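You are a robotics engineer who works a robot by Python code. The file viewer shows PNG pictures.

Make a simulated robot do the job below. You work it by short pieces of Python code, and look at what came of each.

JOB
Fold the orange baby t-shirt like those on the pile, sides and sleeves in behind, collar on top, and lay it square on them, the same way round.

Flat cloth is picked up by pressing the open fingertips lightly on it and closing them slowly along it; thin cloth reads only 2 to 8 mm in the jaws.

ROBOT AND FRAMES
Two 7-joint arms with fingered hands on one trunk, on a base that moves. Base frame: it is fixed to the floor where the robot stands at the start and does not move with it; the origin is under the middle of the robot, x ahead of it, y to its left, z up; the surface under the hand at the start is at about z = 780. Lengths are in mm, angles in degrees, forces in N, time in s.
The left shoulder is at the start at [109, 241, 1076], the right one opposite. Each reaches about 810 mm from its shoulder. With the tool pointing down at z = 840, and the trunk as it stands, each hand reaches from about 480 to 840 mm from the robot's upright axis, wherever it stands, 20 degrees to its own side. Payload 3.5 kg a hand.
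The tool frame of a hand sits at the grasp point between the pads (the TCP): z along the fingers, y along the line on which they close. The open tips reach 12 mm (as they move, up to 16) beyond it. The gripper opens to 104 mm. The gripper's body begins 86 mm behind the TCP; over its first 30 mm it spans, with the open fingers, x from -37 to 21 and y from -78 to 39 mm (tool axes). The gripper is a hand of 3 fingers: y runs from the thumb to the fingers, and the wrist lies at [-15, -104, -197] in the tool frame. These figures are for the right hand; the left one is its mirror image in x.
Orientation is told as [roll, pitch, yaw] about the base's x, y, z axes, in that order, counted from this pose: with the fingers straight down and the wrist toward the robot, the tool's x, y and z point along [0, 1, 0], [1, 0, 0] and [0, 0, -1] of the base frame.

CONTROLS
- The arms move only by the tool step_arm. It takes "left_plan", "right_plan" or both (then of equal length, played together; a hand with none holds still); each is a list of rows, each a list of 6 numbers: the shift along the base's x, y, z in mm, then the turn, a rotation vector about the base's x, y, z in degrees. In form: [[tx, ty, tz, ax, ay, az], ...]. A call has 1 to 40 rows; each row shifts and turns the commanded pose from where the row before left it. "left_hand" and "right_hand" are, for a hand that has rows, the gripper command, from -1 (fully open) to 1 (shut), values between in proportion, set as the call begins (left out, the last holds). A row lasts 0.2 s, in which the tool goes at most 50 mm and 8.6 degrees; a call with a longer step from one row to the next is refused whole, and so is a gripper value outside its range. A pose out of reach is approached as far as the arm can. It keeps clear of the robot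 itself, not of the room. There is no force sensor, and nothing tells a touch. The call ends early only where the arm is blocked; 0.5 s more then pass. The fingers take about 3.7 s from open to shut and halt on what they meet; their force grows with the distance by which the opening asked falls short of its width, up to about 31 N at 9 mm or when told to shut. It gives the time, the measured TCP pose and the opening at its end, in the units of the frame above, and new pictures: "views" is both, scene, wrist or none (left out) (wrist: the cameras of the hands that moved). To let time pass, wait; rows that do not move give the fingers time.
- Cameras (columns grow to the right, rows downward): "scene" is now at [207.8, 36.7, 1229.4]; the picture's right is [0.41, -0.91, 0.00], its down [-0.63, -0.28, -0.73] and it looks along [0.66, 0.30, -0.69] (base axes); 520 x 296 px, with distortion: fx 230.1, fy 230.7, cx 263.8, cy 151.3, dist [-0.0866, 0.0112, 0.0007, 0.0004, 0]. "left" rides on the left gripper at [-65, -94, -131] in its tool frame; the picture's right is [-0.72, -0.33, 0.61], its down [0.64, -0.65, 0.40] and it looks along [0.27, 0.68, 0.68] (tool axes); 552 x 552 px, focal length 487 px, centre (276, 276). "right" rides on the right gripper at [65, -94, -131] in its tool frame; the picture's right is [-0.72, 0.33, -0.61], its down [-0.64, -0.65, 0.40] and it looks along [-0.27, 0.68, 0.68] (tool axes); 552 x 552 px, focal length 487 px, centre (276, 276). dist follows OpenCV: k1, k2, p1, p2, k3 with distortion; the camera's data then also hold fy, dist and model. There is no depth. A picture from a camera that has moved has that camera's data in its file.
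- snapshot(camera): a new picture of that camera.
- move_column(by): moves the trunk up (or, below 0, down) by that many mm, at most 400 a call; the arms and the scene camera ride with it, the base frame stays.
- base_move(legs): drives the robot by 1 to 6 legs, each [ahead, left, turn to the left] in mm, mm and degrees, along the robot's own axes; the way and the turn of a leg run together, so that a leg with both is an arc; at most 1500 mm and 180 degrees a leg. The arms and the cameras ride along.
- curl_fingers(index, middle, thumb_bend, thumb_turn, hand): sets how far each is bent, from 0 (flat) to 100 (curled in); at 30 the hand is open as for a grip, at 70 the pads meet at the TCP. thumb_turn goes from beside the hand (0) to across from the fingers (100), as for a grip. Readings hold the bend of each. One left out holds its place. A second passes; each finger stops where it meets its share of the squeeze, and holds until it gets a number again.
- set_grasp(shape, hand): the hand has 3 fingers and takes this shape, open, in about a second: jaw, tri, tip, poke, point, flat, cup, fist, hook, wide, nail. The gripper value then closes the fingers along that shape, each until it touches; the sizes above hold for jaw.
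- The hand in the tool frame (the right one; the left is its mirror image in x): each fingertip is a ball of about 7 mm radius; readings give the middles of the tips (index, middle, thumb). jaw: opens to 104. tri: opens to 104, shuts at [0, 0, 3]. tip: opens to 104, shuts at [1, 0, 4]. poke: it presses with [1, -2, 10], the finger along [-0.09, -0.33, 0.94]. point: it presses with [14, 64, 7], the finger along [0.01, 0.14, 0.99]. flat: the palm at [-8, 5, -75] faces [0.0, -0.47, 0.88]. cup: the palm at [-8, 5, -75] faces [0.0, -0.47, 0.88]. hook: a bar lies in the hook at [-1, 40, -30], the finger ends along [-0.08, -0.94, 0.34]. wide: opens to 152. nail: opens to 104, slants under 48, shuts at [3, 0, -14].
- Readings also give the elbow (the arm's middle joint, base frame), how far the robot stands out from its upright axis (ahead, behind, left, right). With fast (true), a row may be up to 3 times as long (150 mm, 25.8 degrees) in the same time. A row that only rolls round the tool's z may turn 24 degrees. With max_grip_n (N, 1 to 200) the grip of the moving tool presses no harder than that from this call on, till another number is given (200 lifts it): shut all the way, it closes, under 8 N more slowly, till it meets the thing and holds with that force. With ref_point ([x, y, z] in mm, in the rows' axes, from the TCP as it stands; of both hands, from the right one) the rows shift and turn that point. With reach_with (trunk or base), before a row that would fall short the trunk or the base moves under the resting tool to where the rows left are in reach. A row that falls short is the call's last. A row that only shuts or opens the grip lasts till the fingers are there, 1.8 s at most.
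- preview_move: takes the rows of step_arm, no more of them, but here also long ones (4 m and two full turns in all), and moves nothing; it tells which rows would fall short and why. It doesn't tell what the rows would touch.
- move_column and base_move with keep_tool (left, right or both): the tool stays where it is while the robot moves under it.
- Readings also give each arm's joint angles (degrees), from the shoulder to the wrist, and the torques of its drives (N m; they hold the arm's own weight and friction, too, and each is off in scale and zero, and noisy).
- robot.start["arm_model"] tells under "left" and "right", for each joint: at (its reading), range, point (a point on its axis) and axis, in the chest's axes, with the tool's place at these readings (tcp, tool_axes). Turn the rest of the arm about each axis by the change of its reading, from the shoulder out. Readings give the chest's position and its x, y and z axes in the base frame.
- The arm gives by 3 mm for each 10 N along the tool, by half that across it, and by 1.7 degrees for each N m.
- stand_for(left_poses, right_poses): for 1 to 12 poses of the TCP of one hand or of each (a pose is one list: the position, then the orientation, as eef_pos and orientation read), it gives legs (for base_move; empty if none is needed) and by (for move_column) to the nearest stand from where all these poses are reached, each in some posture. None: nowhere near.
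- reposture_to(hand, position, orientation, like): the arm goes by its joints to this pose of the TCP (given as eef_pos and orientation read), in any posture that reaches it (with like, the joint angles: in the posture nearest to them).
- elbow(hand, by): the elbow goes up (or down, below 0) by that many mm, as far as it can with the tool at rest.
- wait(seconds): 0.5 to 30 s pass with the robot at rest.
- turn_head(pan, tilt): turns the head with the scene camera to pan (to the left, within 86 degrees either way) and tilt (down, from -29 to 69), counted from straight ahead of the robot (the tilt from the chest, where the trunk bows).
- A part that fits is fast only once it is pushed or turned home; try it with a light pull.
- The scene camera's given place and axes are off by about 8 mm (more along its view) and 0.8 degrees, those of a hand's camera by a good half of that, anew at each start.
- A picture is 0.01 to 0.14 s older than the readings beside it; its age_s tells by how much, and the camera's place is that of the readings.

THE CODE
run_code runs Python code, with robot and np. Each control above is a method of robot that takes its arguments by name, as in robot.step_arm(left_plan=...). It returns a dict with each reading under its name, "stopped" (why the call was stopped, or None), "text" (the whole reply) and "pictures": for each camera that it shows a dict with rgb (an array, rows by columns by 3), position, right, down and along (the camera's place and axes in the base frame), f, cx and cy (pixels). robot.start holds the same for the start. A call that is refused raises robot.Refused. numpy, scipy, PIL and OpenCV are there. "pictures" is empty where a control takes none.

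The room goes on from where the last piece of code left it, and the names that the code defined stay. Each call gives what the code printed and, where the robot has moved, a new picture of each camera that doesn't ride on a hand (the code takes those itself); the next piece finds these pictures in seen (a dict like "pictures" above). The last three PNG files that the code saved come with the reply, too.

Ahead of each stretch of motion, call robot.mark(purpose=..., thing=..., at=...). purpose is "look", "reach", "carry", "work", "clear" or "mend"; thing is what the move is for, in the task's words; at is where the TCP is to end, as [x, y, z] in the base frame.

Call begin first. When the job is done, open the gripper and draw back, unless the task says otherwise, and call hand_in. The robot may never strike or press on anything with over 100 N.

Request:
begin()

```text
The code runs in /workdir/runs/start0.
t: 0.0
left_eef_pos: [355.9, 441.8, 1047.6]
left_orientation: [0.0, 0.1, 0.1]
left_grip_width: 103.7
left_shape: jaw
left_bend: [30.0, 30.0, 30.0, 97.0]
left_fingertips: [[-5.3, 58.0, 2.4], [11.1, 59.1, 4.1], [0.4, -59.6, 2.2]]
left_joint angles: [13.9, 72.6, 58.1, 127.4, 90.4, -113.6, 24.3]
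left_joint torques: [3.72, 11.4, 2.73, -0.45, -0.35, 0.5, 0.06]
left_elbow: [124.0, 536.0, 1009.0]
right_eef_pos: [544.9, 1.2, 1102.6]
right_orientation: [0.0, 0.1, 0.1]
right_grip_width: 103.7
right_shape: jaw
right_bend: [30.0, 30.0, 30.0, 97.0]
right_fingertips: [[5.7, 58.1, 3.1], [-9.9, 58.4, 3.9], [0.0, -58.4, 0.9]]
right_joint angles: [114.1, 4.9, -57.2, 87.2, 58.2, -115.1, 66.9]
right_joint torques: [12.58, 0.53, 5.93, 0.29, -0.46, 0.26, 0.05]
right_elbow: [405.0, -242.0, 1142.0]
trunk travel left (down, up): [-175.0, 579.0]
robot x, y, heading: [-0.3, 1.0, 0.1]
stands out: [620.0, 240.0, 600.0, 310.0]
chest position: [89.6, -0.0, 1081.0]
chest axes: [[0.9685, 0.0, -0.2489], [0.0, 1.0, 0.0], [0.2489, 0.0, 0.9685]]
head pan, tilt: [24.0, 43.4]
at 0 s; pictures: scene
```

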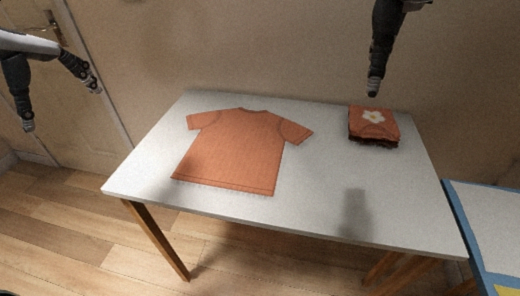

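```python
import numpy as np, cv2
from PIL import Image
s=robot.start
print(s.keys())
print(s['text'] if 'text' in s else '')
print(s['arm_model'])
p=s['pictures']['scene']
print({k:v for k,v in p.items() if k!='rgb'})
im=Image.fromarray(p['rgb']).resize((520*3,296*3),Image.LANCZOS); im.save('s0.png')
Image.fromarray(p['rgb'][90:165,330:420]).resize((900,750),Image.BICUBIC).save('s1.png')
Image.fromarray(p['rgb'][90:210,160:325]).resize((165*7,120*7),Image.BICUBIC).save('s2.png')
```

```text
dict_keys(['stopped', 'text', 't', 'left_eef_pos', 'left_orientation', 'left_grip_width', 'left_shape', 'left_bend', 'left_fingertips', 'left_joint angles', 'left_joint torques', 'left_elbow', 'right_eef_pos', 'right_orientation', 'right_grip_width', 'right_shape', 'right_bend', 'right_fingertips', 'right_joint angles', 'right_joint torques', 'right_elbow', 'trunk travel left (down, up)', 'robot x, y, heading', 'stands out', 'chest position', 'chest axes', 'head pan, tilt', 'pictures', 'arm_model'])
t: 0.0
left_eef_pos: [355.9, 441.8, 1047.6]
left_orientation: [0.0, 0.1, 0.1]
left_grip_width: 103.7
left_shape: jaw
left_bend: [30.0, 30.0, 30.0, 97.0]
left_fingertips: [[-5.3, 58.0, 2.4], [11.1, 59.1, 4.1], [0.4, -59.6, 2.2]]
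left_joint angles: [13.9, 72.6, 58.1, 127.4, 90.4, -113.6, 24.3]
left_joint torques: [3.72, 11.4, 2.73, -0.45, -0.35, 0.5, 0.06]
left_elbow: [124.0, 536.0, 1009.0]
right_eef_pos: [544.9, 1.2, 1102.6]
right_orientation: [0.0, 0.1, 0.1]
right_grip_width: 103.7
right_shape: jaw
right_bend: [30.0, 30.0, 30.0, 97.0]
right_fingertips: [[5.7, 58.1, 3.1], [-9.9, 58.4, 3.9], [0.0, -58.4, 0.9]]
right_joint angles: [114.1, 4.9, -57.2, 87.2, 58.2, -115.1, 66.9]
right_joint torques: [12.58, 0.53, 5.93, 0.29, -0.46, 0.26, 0.05]
right_elbow: [405.0, -242.0, 1142.0]
trunk travel left (down, up): [-175.0, 579.0]
robot x, y, heading: [-0.3, 1.0, 0.1]
stands out: [620.0, 240.0, 600.0, 310.0]
chest position: [89.6, -0.0, 1081.0]
chest axes: [[0.9685, 0.0, -0.2489], [0.0, 1.0, 0.0], [0.2489, 0.0, 0.9685]]
head pan, tilt: [24.0, 43.4]
{'left': {'at': [13.91, 72.57, 58.14, 127.37, 90.4, -113.62, 24.33], 'range': [[-66.0, 170.0], [-23.0, 147.0], [-147.0, 147.0], [2.0, 144.0], [-164.0, 164.0], [-115.0, 115.0], [-172.0, 172.0]], 'point': [[20.0, 173.5, 0.0], [20.0, 240.5, 0.0], [26.5, 326.8, -26.3], [50.8, 535.6, -61.5], [76.6, 528.2, 28.2], [116.2, 456.9, 199.1], [159.1, 456.9, 164.7]], 'axis': [[0.0, -1.0, 0.0], [0.9707, 0.0, 0.2403], [-0.072, -0.9541, 0.2908], [0.9455, -0.1581, -0.2848], [-0.2088, 0.3769, -0.9024], [-0.2566, -0.9116, -0.3213], [-0.781, -0.0003, 0.6246]], 'slides': [False, False, False, False, False, False, False], 'tcp': [266.2, 441.8, 33.9], 'tool_axes': [[-0.0009, 1.0, -0.0005], [0.9688, 0.001, 0.2478], [0.2478, -0.0003, -0.9688]]}, 'right': {'at': [114.05, 4.9, -57.24, 87.18, 58.15, -115.12, 66.89], 'range': [[-66.0, 170.0], [-23.0, 147.0], [-147.0, 147.0], [2.0, 144.0], [-164.0, 164.0], [-115.0, 115.0], [-172.0, 172.0]], 'point': [[20.0, -173.5, 0.0], [20.0, -240.5, 0.0],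 [102.3, -248.3, 36.7], [290.0, -242.2, 137.5], [306.5, -171.7, 196.8], [285.7, -14.0, 299.5], [328.6, -14.0, 265.1]], 'axis': [[0.0, -1.0, 0.0], [0.4075, 0.0, -0.9132], [0.9099, -0.0854, 0.406], [-0.3849, -0.5392, 0.7491], [-0.11, 0.8327, 0.5428], [0.5753, -0.392, 0.7179], [0.7805, 0.0007, -0.6251]], 'slides': [False, False, False, False, False, False, False], 'tcp': [435.6, 1.2, 134.2], 'tool_axes': [[-0.0009, 1.0, 0.0], [0.969, 0.0009, 0.2472], [0.2472, 0.0002, -0.969]]}}
{'position': array([ 207.8,   36.7, 1229.4]), 'right': array([ 0.4067, -0.9136,  0.    ]), 'down': array([-0.6274, -0.2793, -0.7269]), 'along': array([ 0.664 ,  0.2956, -0.6868]), 'f': 230.1, 'cx': 263.8, 'cy': 151.3, 'fy': 230.7, 'dist': array([-0.0866,  0.0112,  0.0007,  0.0004,  0.    ]), 'model': 'radial', 'age_s': 0.131}
at 0 s; pictures: s0.png, s1.png, s2.png
```

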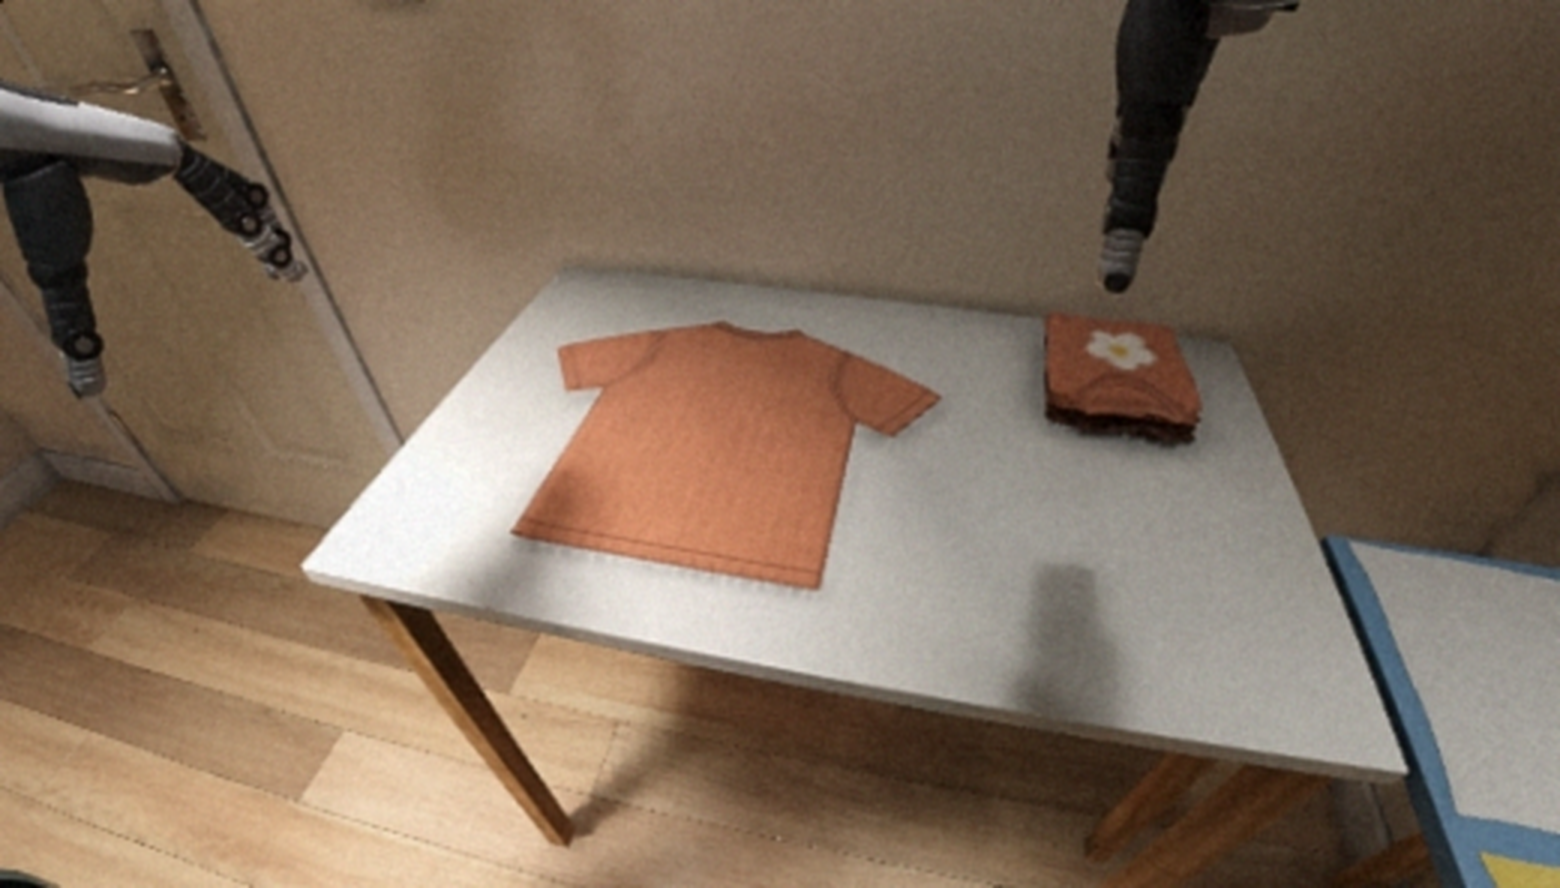

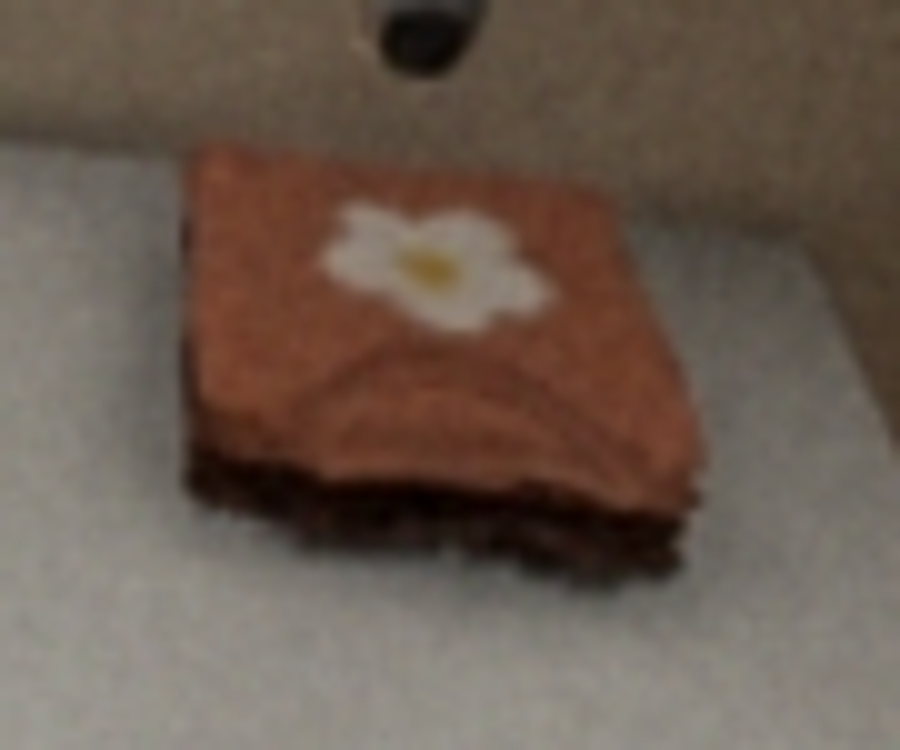

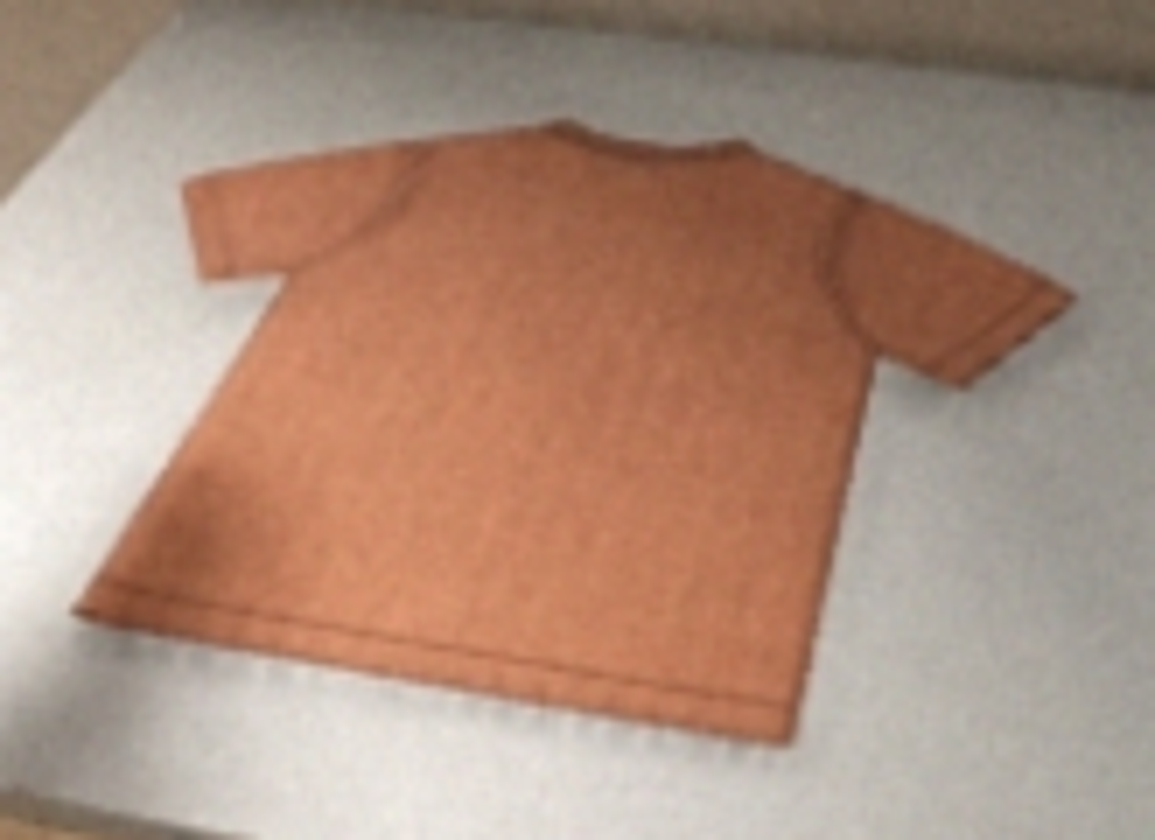

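```python
def cam_ray(p,u,v):
    u=np.atleast_1d(np.array(u,float)); v=np.atleast_1d(np.array(v,float))
    fy=p.get('fy',p['f'])
    K=np.array([[p['f'],0,p['cx']],[0,fy,p['cy']],[0,0,1]])
    d=np.array(p.get('dist',np.zeros(5)),float)
    pts=cv2.undistortPoints(np.stack([u,v],1).reshape(-1,1,2),K,d).reshape(-1,2)
    return pts[:,:1]*np.array(p['right'])+pts[:,1:]*np.array(p['down'])+np.array(p['along'])
def px2w(p,u,v,z=780):
    r=cam_ray(p,u,v); o=np.array(p['position'])
    return (o+r*((z-o[2])/r[:,2:3])).squeeze()
def w2px(p,P):
    P=np.array(P,float).reshape(-1,3)-np.array(p['position'])
    x=P@np.array(p['right']); y=P@np.array(p['down']); z=P@np.array(p['along'])
    z=np.where(z<1,np.nan,z)
    x=x/z;y=y/z
    d=np.array(p.get('dist',np.zeros(5)),float)
    r2=x*x+y*y
    k=1+d[0]*r2+d[1]*r2*r2+d[4]*r2**3
    xd=x*k+2*d[2]*x*y+d[3]*(r2+2*x*x); yd=y*k+d[2]*(r2+2*y*y)+2*d[3]*x*y
    return np.stack([xd*p['f']+p['cx'],yd*p.get('fy',p['f'])+p['cy']],1)
def topmap(p,x0,x1,y0,y1,z=780,sc=1.0,grid=50,name=None,rgb=None,gain=1.0):
    # up = +x, left = +y
    H=int((x1-x0)*sc);W=int((y1-y0)*sc)
    X,Y=np.meshgrid(x1-np.arange(H)/sc,y1-np.arange(W)/sc,indexing='ij')
    uv=w2px(p,np.stack([X,Y,np.full_like(X,z)],-1)).reshape(H,W,2).astype(np.float32)
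    uv=np.nan_to_num(uv,nan=-100)
    src=p['rgb'] if rgb is None else rgb
    im=cv2.remap(np.ascontiguousarray(src),uv[...,0],uv[...,1],cv2.INTER_CUBIC)
    im=np.clip(im.astype(float)*gain,0,255).astype(np.uint8)
    if grid:
        ov=im.copy()
        for x in range(int(np.ceil(x0/grid))*grid,int(x1)+1,grid):
            r=int((x1-x)*sc); cv2.line(ov,(0,r),(W,r),(0,90,255),1)
        for y in range(int(np.ceil(y0/grid))*grid,int(y1)+1,grid):
            c=int((y1-y)*sc); cv2.line(ov,(c,0),(c,H),(0,90,255),1)
        im=cv2.addWeighted(ov,0.35,im,0.65,0)
        for x in range(int(np.ceil(x0/grid))*grid,int(x1)+1,grid):
            cv2.putText(im,str(x),(2,int((x1-x)*sc)-2),0,0.4,(255,255,0),1)
        for y in range(int(np.ceil(y0/grid))*grid,int(y1)+1,grid):
            cv2.putText(im,str(y),(int((y1-y)*sc)+2,12),0,0.4,(255,255,0),1)
    if name: Image.fromarray(im).save(name)
    return im
def snap(cam,n=1):
    ims=[]
    for i in range(n):
        r=robot.snapshot(camera=cam); q=r['pictures'][cam]; ims.append(q['rgb'].astype(float))
    q=dict(q); q['rgb']=np.mean(ims,0).round().astype(np.uint8); return q
S0=snap('scene',8)
topmap(S0,250,1100,-400,800,name='m0.png',sc=1.2)
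L0=snap('left');R0=snap('right')
Image.fromarray(L0['rgb']).save('l.png');Image.fromarray(R0['rgb']).save('r.png')
print({k:v for k,v in L0.items() if k!='rgb'});print({k:v for k,v in R0.items() if k!='rgb'})
```

```text
{'position': array([ 262. ,  375.2, 1178.3]), 'right': array([-0.3269, -0.7187, -0.6137]), 'down': array([-0.6536,  0.641 , -0.4024]), 'along': array([ 0.6826,  0.2695, -0.6793]), 'f': 486.6, 'cx': 276.0, 'cy': 276.0, 'age_s': 0.111}
{'position': array([ 450.8,   66.4, 1233.8]), 'right': array([ 0.3279, -0.7203,  0.6112]), 'down': array([-0.6536, -0.6402, -0.4037]), 'along': array([ 0.6821, -0.2671, -0.6807]), 'f': 486.6, 'cx': 276.0, 'cy': 276.0, 'age_s': 0.13}
at 0 s; pictures: m0.png, l.png, r.png
```

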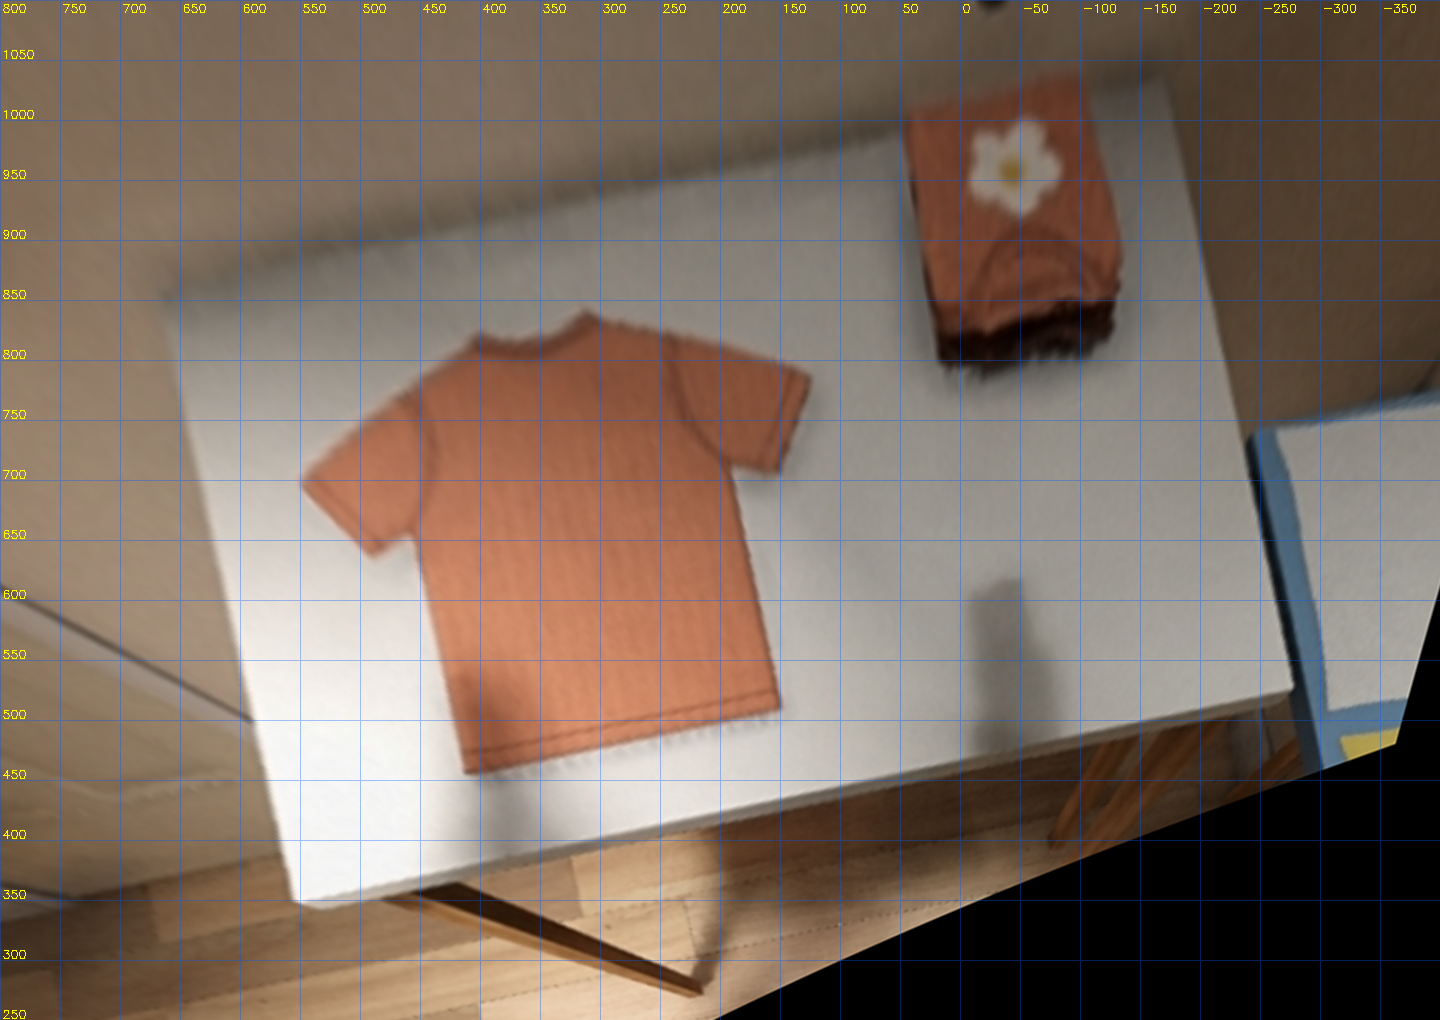

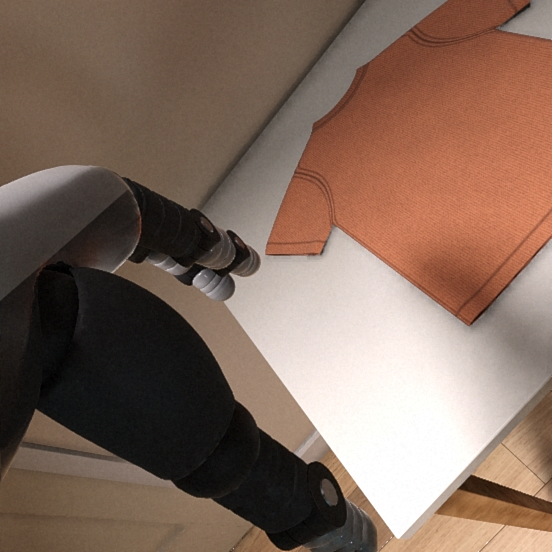

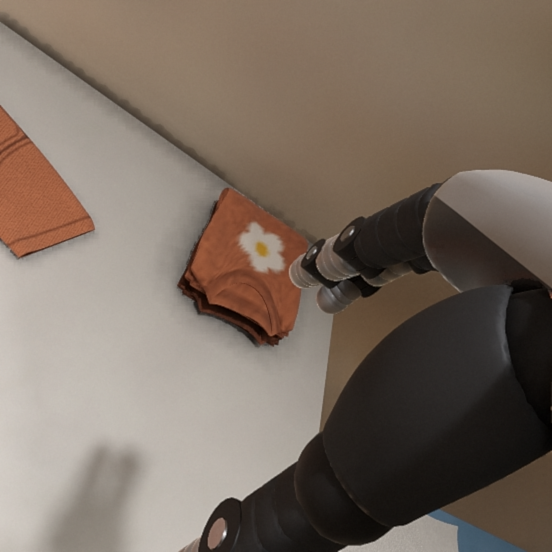

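```python
L0=snap('left',5);R0=snap('right',5)
Image.fromarray(R0['rgb'][170:370,150:350]).resize((1000,1000),Image.BICUBIC).save('r.png')
topmap(L0,300,900,100,650,name='m1.png',sc=1.6)
topmap(R0,600,1100,-300,300,name='m2.png',sc=1.6)
```

```text
at 0 s; pictures: r.png, m1.png, m2.png
```

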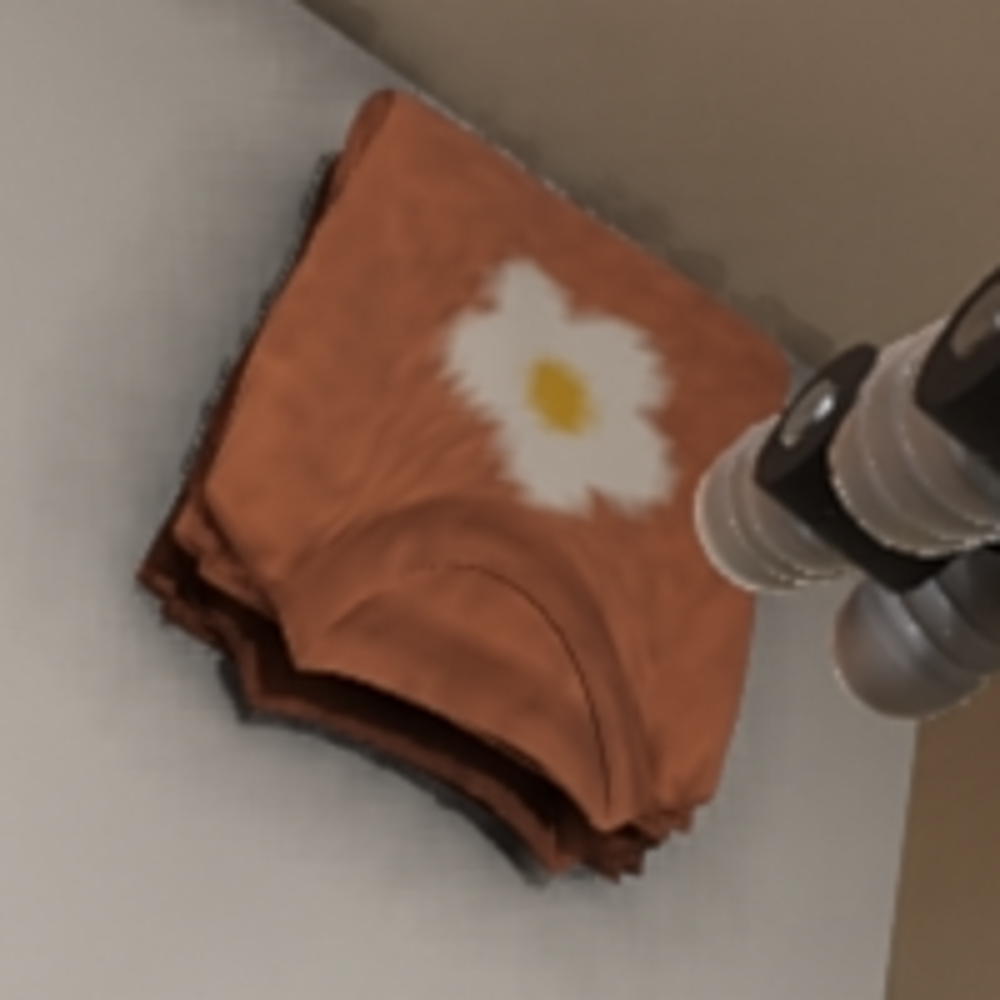

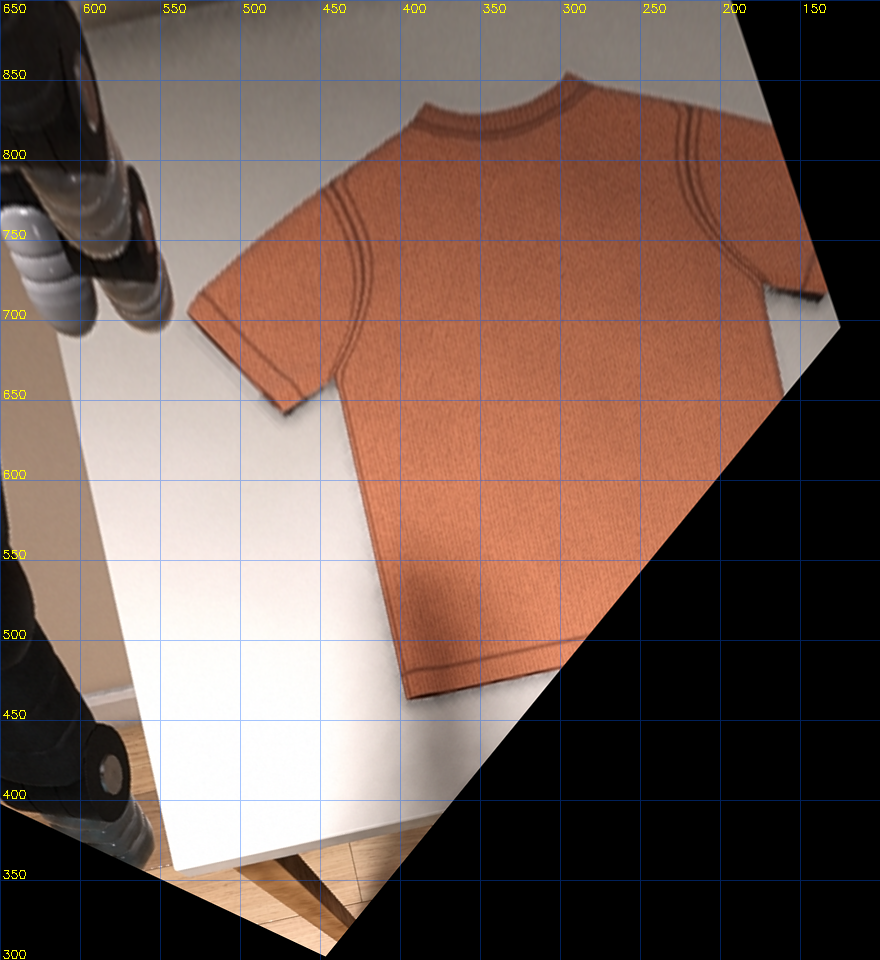

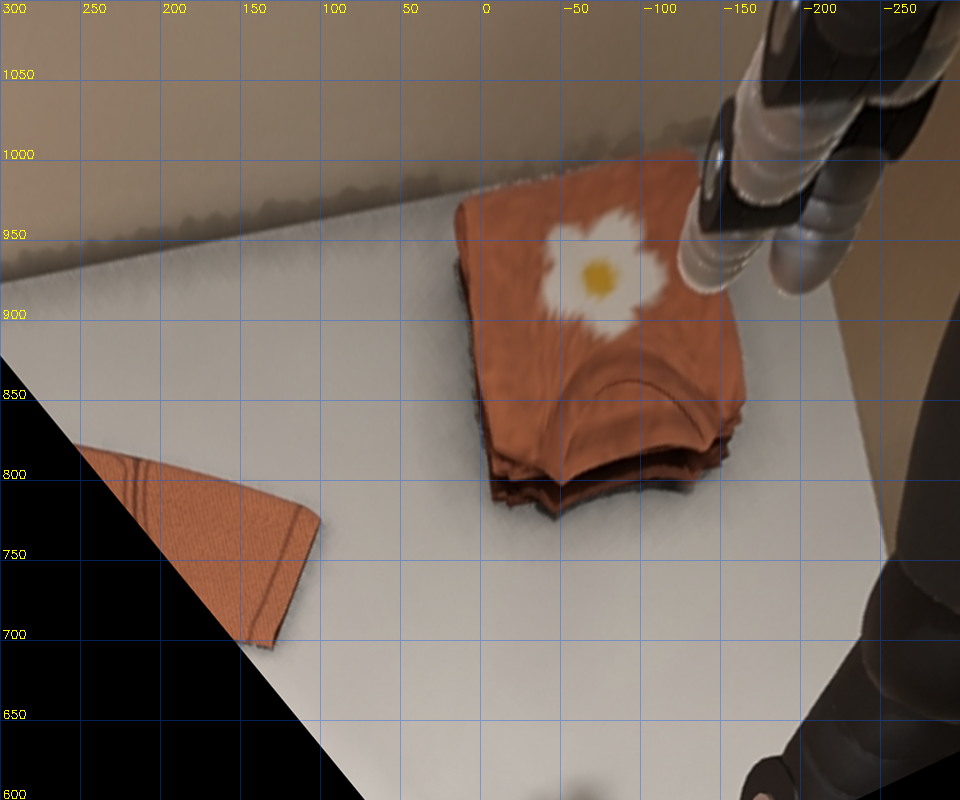

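```python
def crops(p,pts,name,half=10,sc=12,cols=6,gain=1.0):
    tiles=[]
    for k,(u,v) in pts.items():
        M=np.array([[sc,0,-(u-half)*sc],[0,sc,-(v-half)*sc]],float)
        t=cv2.warpAffine(np.ascontiguousarray(p['rgb']),M,(2*half*sc,2*half*sc),flags=cv2.INTER_CUBIC)
        t=np.clip(t.astype(float)*gain,0,255).astype(np.uint8)
        c=half*sc
        cv2.line(t,(c-8,c),(c+8,c),(0,255,0),1);cv2.line(t,(c,c-8),(c,c+8),(0,255,0),1)
        cv2.putText(t,f"{k} {u:.1f},{v:.1f}",(3,14),0,0.45,(0,255,255),1)
        cv2.rectangle(t,(0,0),(2*c-1,2*c-1),(0,0,0),1)
        tiles.append(t)
    while len(tiles)%cols: tiles.append(np.zeros_like(tiles[0]))
    Image.fromarray(np.vstack([np.hstack(tiles[i:i+cols]) for i in range(0,len(tiles),cols)])).save(name)
pS0=dict(hemL=(170,177),hemR=(273,196),slLlo=(188.5,129.7),slLhi=(185.5,116),pitL=(201,128.3),colL=(240.5,106.7),colR=(266,109.7),pitR=(284.5,140.5),slRlo=(297.5,145),slRhi=(313.5,132),tFL=(100.5,189),tFR=(468.5,257),flower=(372.7,116.2),tBR=(410,113.5),tBL=(186,90))
pL0=dict(hemL=(470,325),slLlo=(320,254),slLhi=(266,254),pitL=(333,224),colL=(313,123),colR=(358,68),pitR=(496,29),slRlo=(530,5),tFL=(396,539))
pR0=dict(slRlo=(18,257),slRhi=(94,229),flower=(261.5,249))
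crops(S0,pS0,'a.png',gain=1.2);crops(L0,pL0,'b.png');crops(R0,pR0,'c.png',cols=3,gain=1.3)
```

```text
at 0 s; pictures: a.png, b.png, c.png
```

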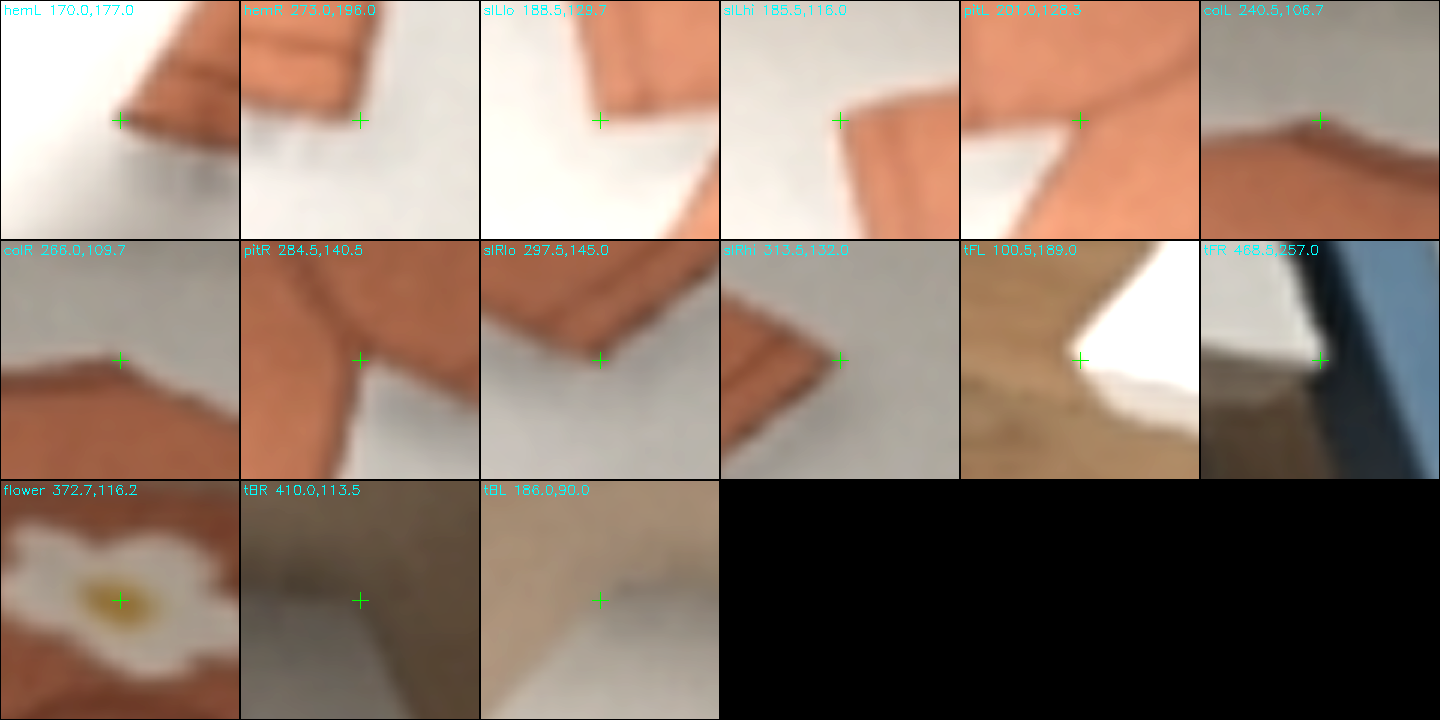

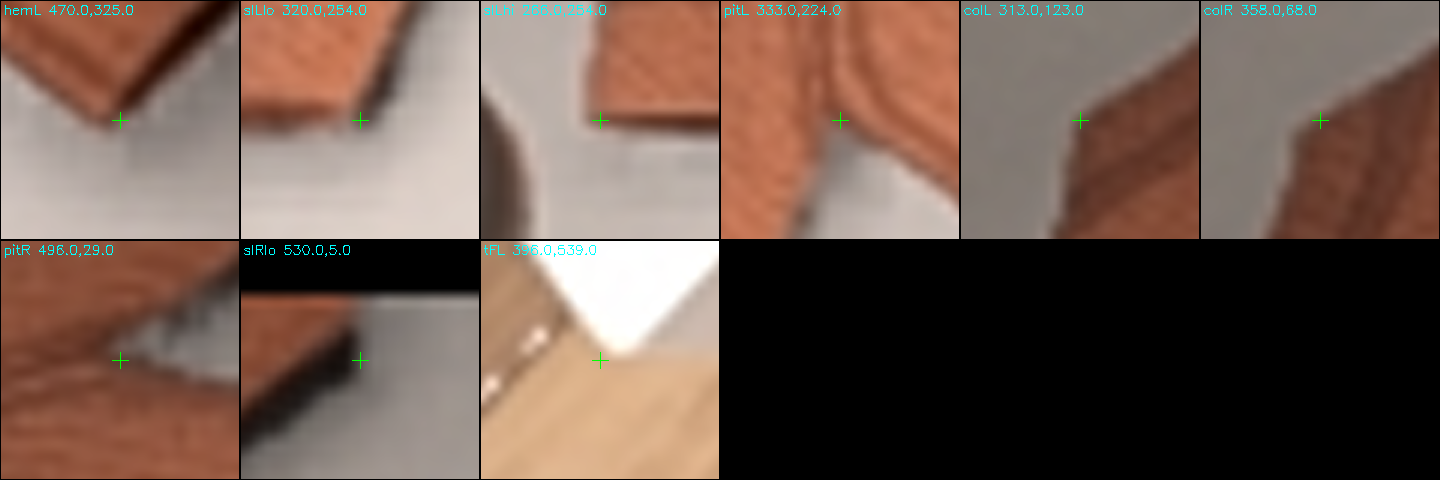

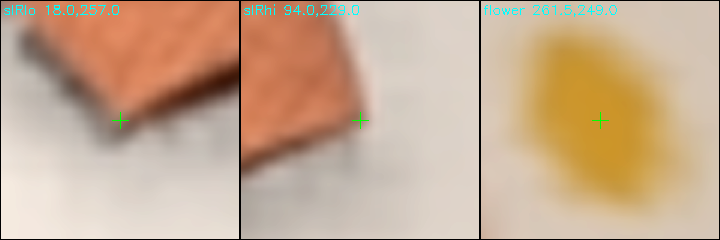

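```python
from scipy.optimize import least_squares
from scipy.spatial.transform import Rotation as Rot
pS0.update(hemL=(169.8,177.1),hemR=(272.7,196.1),slLlo=(188.3,129.6),slLhi=(185.3,115.6),pitL=(200.7,128.5),colL=(240.7,106.6),colR=(265.8,109.3),pitR=(284.7,140.6),slRlo=(297.4,145),slRhi=(313.7,132),tFL=(99.3,188.5),flower=(372.3,116.5))
pL0.update(hemL=(468.5,325.7),slLlo=(319,254.3),slLhi=(264.7,253.8),pitL=(332.3,222.8),colL=(312.7,123),colR=(356,69),pitR=(494.5,28.3),slRlo=(529.7,1.5),tFL=(397.7,539.3))
pR0.update(slRlo=(17.8,257),slRhi=(94.5,228.8),flower=(261,249.2))
CAL={'scene':np.zeros(6),'left':np.zeros(6),'right':np.zeros(6)}
def corr(p,cam,c=None):
    c=CAL[cam] if c is None else c
    Rm=np.stack([p['right'],p['down'],p['along']],1)
    U,_,Vt=np.linalg.svd(Rm);Rm=U@Vt
    q=dict(p);R2=Rm@Rot.from_rotvec(np.radians(c[3:])).as_matrix()
    q['position']=np.array(p['position'])+Rm@c[:3]
    q['right'],q['down'],q['along']=R2.T
    return q
OBS=[('scene',S0,pS0),('left',L0,pL0),('right',R0,pR0)]
def bundle(OBS,zt_prior=(780,5),extra=None,verbose=True):
    names=sorted({k for _,_,d in OBS for k in d})
    X0={}
    for cam,p,d in OBS:
        for k,uv in d.items(): X0.setdefault(k,px2w(p,*uv))
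    cams=['scene','left','right']
    x0=np.r_[np.zeros(18),780,np.ravel([X0[k] for k in names])]
    def res(x):
        r=[];P={k:x[19+3*i:22+3*i] for i,k in enumerate(names)}
        C={c:x[6*i:6*i+6] for i,c in enumerate(cams)}
        for c in cams:
            s=1 if c=='scene' else .55
            r+=list(C[c][:3]/(np.array([5,5,8])*s))+list(C[c][3:]/(0.5*s))
        r.append((x[18]-zt_prior[0])/zt_prior[1])
        for k in names:
            if k[0]=='t': r.append((P[k][2]-x[18])/0.3)
            elif k[:2] in('he','sl','pi','co'): r.append((P[k][2]-x[18]-3)/1.2)
            else: r.append((P[k][2]-810)/100)
        for cam,p,d in OBS:
            q=corr(p,cam,C[cam])
            uv=w2px(q,[P[k] for k in d])
            r+=list(((uv-np.array(list(d.values())))/(0.5 if cam=='scene' else 0.9)).ravel())
        if extra: r+=list(extra(C))
        return np.array(r)
    o=least_squares(res,x0,loss='soft_l1',f_scale=2)
    x=o.x
    P={k:x[19+3*i:22+3*i] for i,k in enumerate(names)}
    C={c:x[6*i:6*i+6] for i,c in enumerate(cams)}
    if verbose:
        print('cost',o.cost,'n',len(o.fun),'zt',x[18].round(1),'+-',np.sqrt(np.linalg.inv(o.jac.T@o.jac)[18,18]).round(1))
        for c in cams: print(c,C[c].round(2))
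        for k in names: print(k,P[k].round(1))
    return C,P,x[18]
C,P,zt=bundle(OBS)
CAL.update(C)
```

```text
cost 9.222127798600475 n 88 zt 783.1 +- 4.3
scene [ 3.51  2.55 -5.38 -0.08  0.89  0.  ]
left [ 2.54  1.49 -3.17 -0.03  0.31  0.26]
right [-0.47 -4.78  2.96  0.41 -0.07  0.08]
colL [816.7 379.6 786.1]
colR [836.5 292.5 785.7]
flower [886.6 -54.  824.9]
hemL [453.5 393.1 786.3]
hemR [506.2 133.7 786.1]
pitL [652.  435.8 786.2]
pitR [705.8 174.3 786.4]
slLhi [690.8 526.2 786.1]
slLlo [629.9 468.4 786. ]
slRhi [779.7 105.1 786.2]
slRlo [700.  135.2 786.1]
tBL [840.4 639.8 783.1]
tBR [1039.5 -192.   783.1]
tFL [349.7 536.9 783.1]
tFR [ 522.9 -292.8  783.1]
at 0 s; pictures: none, as the robot has not moved
```

```python
TH=np.radians(11.7); O=np.array([479.8,263.4])
def SF(u,v,z=None):
    q=O+u*np.array([np.cos(TH),np.sin(TH)])+v*np.array([-np.sin(TH),np.cos(TH)])
    return q if z is None else np.r_[q,z]
def toS(Pw):
    d=np.array(Pw)[...,:2]-O
    return np.stack([d@np.array([np.cos(TH),np.sin(TH)]),d@np.array([-np.sin(TH),np.cos(TH)])],-1)
def inS(p):
    q=dict(p);Rz=Rot.from_euler('z',-TH).as_matrix()
    q['position']=Rz@(np.array(p['position'])-np.r_[O,0])
    for k in('right','down','along'): q[k]=Rz@np.array(p[k])
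    return q
def smap(p,cam,u0,u1,v0,v1,z,sc=2,grid=20,name=None,gain=1.0):
    return topmap(inS(corr(p,cam)),u0,u1,v0,v1,z=z,sc=sc,grid=grid,name=name,gain=gain)
for k in P: print(k,toS(P[k]).round(1))
a=smap(R0,'right',180,460,-520,-260,822,sc=3,gain=1.3);b=smap(S0,'scene',180,460,-520,-260,822,sc=3,gain=1.3)
Image.fromarray(np.hstack([a,b])).save('a.png')
smap(S0,'scene',-120,480,-620,360,785,sc=1.5,grid=50,name='b.png')
print('leg foot',toS(px2w(corr(S0,'scene'),189,280,0)), toS(px2w(corr(S0,'scene'),366,285,0)))
print(toS([0,0]))
```

```text
colL [353.4  45.5]
colR [355.1 -43.9]
flower [ 333.9 -393.2]
hemL [  0.6 132.3]
hemR [  -0.5 -132.3]
pitL [203.6 133.9]
pitR [ 203.2 -133.1]
slLhi [259.9 214.5]
slLlo [188.5 170.3]
slRhi [ 261.6 -215.8]
slRlo [ 189.6 -170.1]
tBL [429.5 295.4]
tBR [ 455.7 -559.4]
tFL [-71.9 294.2]
tFR [ -70.5 -553.4]
leg foot [-33.77855403 255.26709232] [ 119.82582545 -615.42869612]
[-523.24527813 -160.62994401]
at 0 s; pictures: a.png, b.png
```

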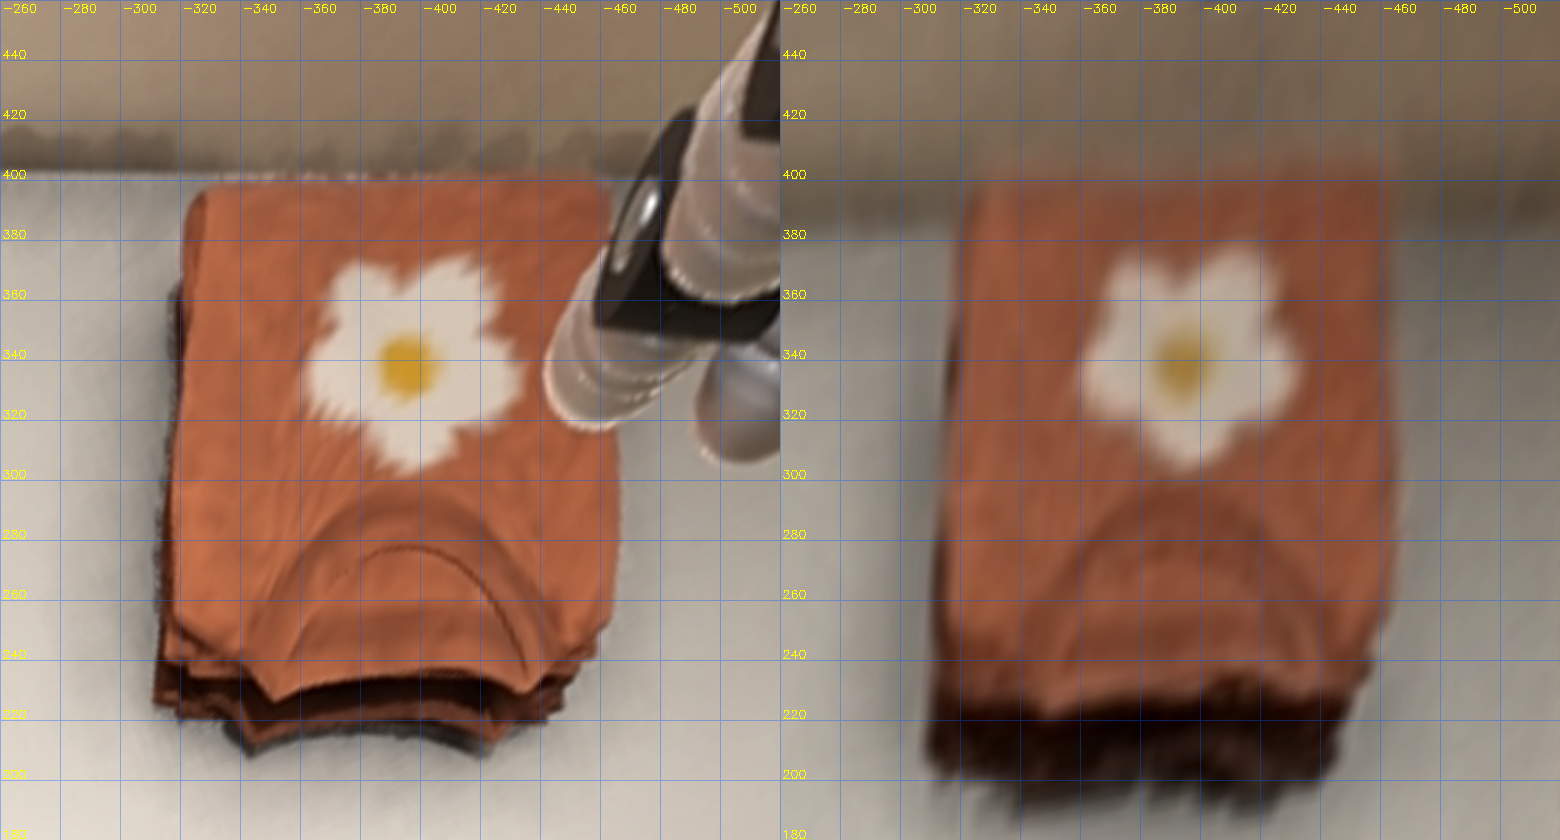

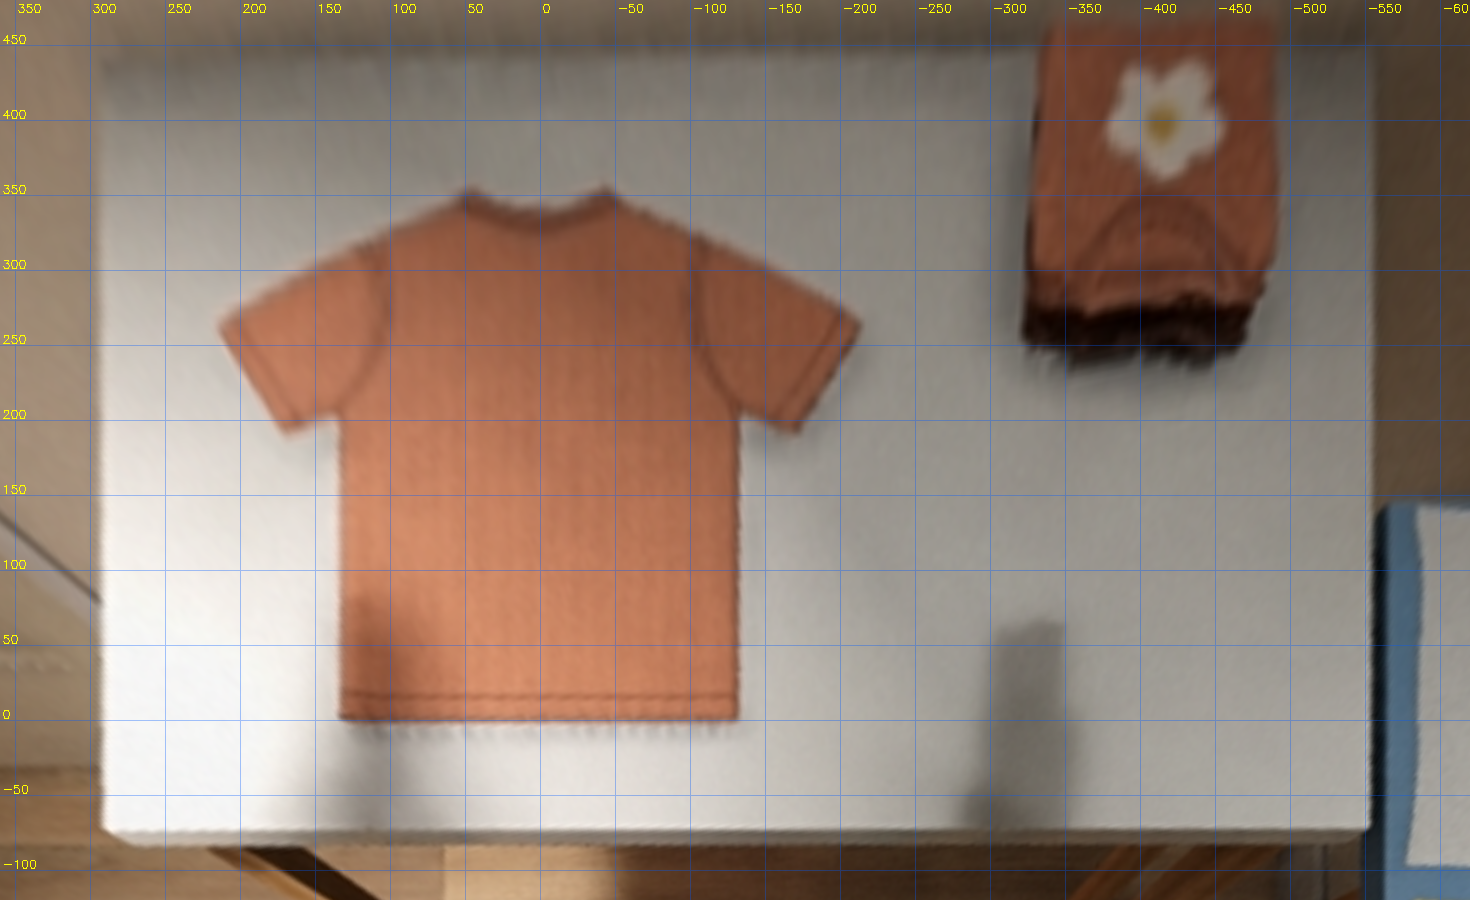

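```python
R0T=np.array([[0,1,0],[1,0,0],[0,0,-1]],float).T
def ori2R(o): return Rot.from_euler('xyz',o,degrees=True).as_matrix()@R0T
def R2ori(Rm): return Rot.from_matrix(Rm@R0T.T).as_euler('xyz',degrees=True)
def RS(yaw,roll=0,pitch=0):
    # in shirt frame: yaw about z first, then pitch about v, then roll about u
    return (Rot.from_euler('z',TH)*Rot.from_euler('x',roll,degrees=True)*Rot.from_euler('y',pitch,degrees=True)*Rot.from_euler('z',yaw,degrees=True)).as_matrix()@R0T
def pose(u,v,z,yaw,roll=0,pitch=0): return list(SF(u,v,z).round(1))+list(R2ori(RS(yaw,roll,pitch)).round(1))
AM=robot.start['arm_model']
def fk(side,q,full=False):
    m=AM[side];Rm=np.eye(3);t=np.zeros(3);pts=[];axs=[]
    for i in range(7):
        a=np.array(m['axis'][i]);a=a/np.linalg.norm(a);p=np.array(m['point'][i])
        pts.append(Rm@p+t);axs.append(Rm@a)
        Ri=cv2.Rodrigues(a*np.radians(q[i]-m['at'][i]))[0]
        t=Rm@(p-Ri@p)+t;Rm=Rm@Ri
    tcp=Rm@np.array(m['tcp'])+t;Rt=Rm@np.array(m['tool_axes']).T
    return (tcp,Rt,np.array(pts),np.array(axs)) if full else (tcp,Rt)
st=robot.start
cp=np.array(st['chest position']);ca=np.array(st['chest axes']).T
for sd in('left','right'):
    t,Rt,pts,_=fk(sd,st[sd+'_joint angles'],True)
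    print(sd,cp+ca@t,(ca@Rt).round(2).tolist(),(cp+pts@ca.T).round(0).tolist())
print(ca)
for yl,yr in[(90,90),(70,70),(60,60),(45,45)]:
    Lp=[pose(232,175,795,-yl),pose(232,-35,805,-yl),pose(15,-115,795,-yr),pose(15,-25,805,-yr),pose(320,55,800,-35)]
    Rp=[pose(15,115,795,yr),pose(15,25,805,yr),pose(232,-175,795,yl),pose(232,35,805,yl),pose(320,-55,800,35)]
    r=robot.stand_for(left_poses=Lp,right_poses=Rp);print(yl,r['text'])
```

```text
left [ 355.8982507   441.66958378 1047.48019296] [[-0.0, 1.0, -0.0], [1.0, 0.0, 0.0], [0.0, -0.0, -1.0]] [[109.0, 174.0, 1076.0], [109.0, 240.0, 1076.0], [109.0, 327.0, 1049.0], [123.0, 536.0, 1009.0], [171.0, 528.0, 1089.0], [252.0, 457.0, 1245.0], [285.0, 457.0, 1201.0]]
right [ 544.64065707    1.40209016 1103.07903835] [[-0.0, 1.0, -0.0], [1.0, 0.0, 0.0], [0.0, -0.0, -1.0]] [[109.0, -174.0, 1076.0], [109.0, -240.0, 1076.0], [198.0, -248.0, 1091.0], [405.0, -242.0, 1142.0], [435.0, -172.0, 1196.0], [441.0, -14.0, 1300.0], [474.0, -14.0, 1256.0]]
[[ 0.9685  0.      0.2489]
 [ 0.      1.      0.    ]
 [-0.2489  0.      0.9685]]
90 legs: [[150.0, 150.0, 0.0], [0.0, 0.0, 15.0]]
by: -100.0
70 legs: [[150.0, 225.0, 0.0], [0.0, 0.0, 15.0]]
by: 0.0
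60 legs: [[150.0, 150.0, 0.0], [0.0, 0.0, 15.0]]
by: 0.0
45 legs: [[150.0, 150.0, 0.0], [0.0, 0.0, 15.0]]
by: 0.0
at 0 s; pictures: scene
```

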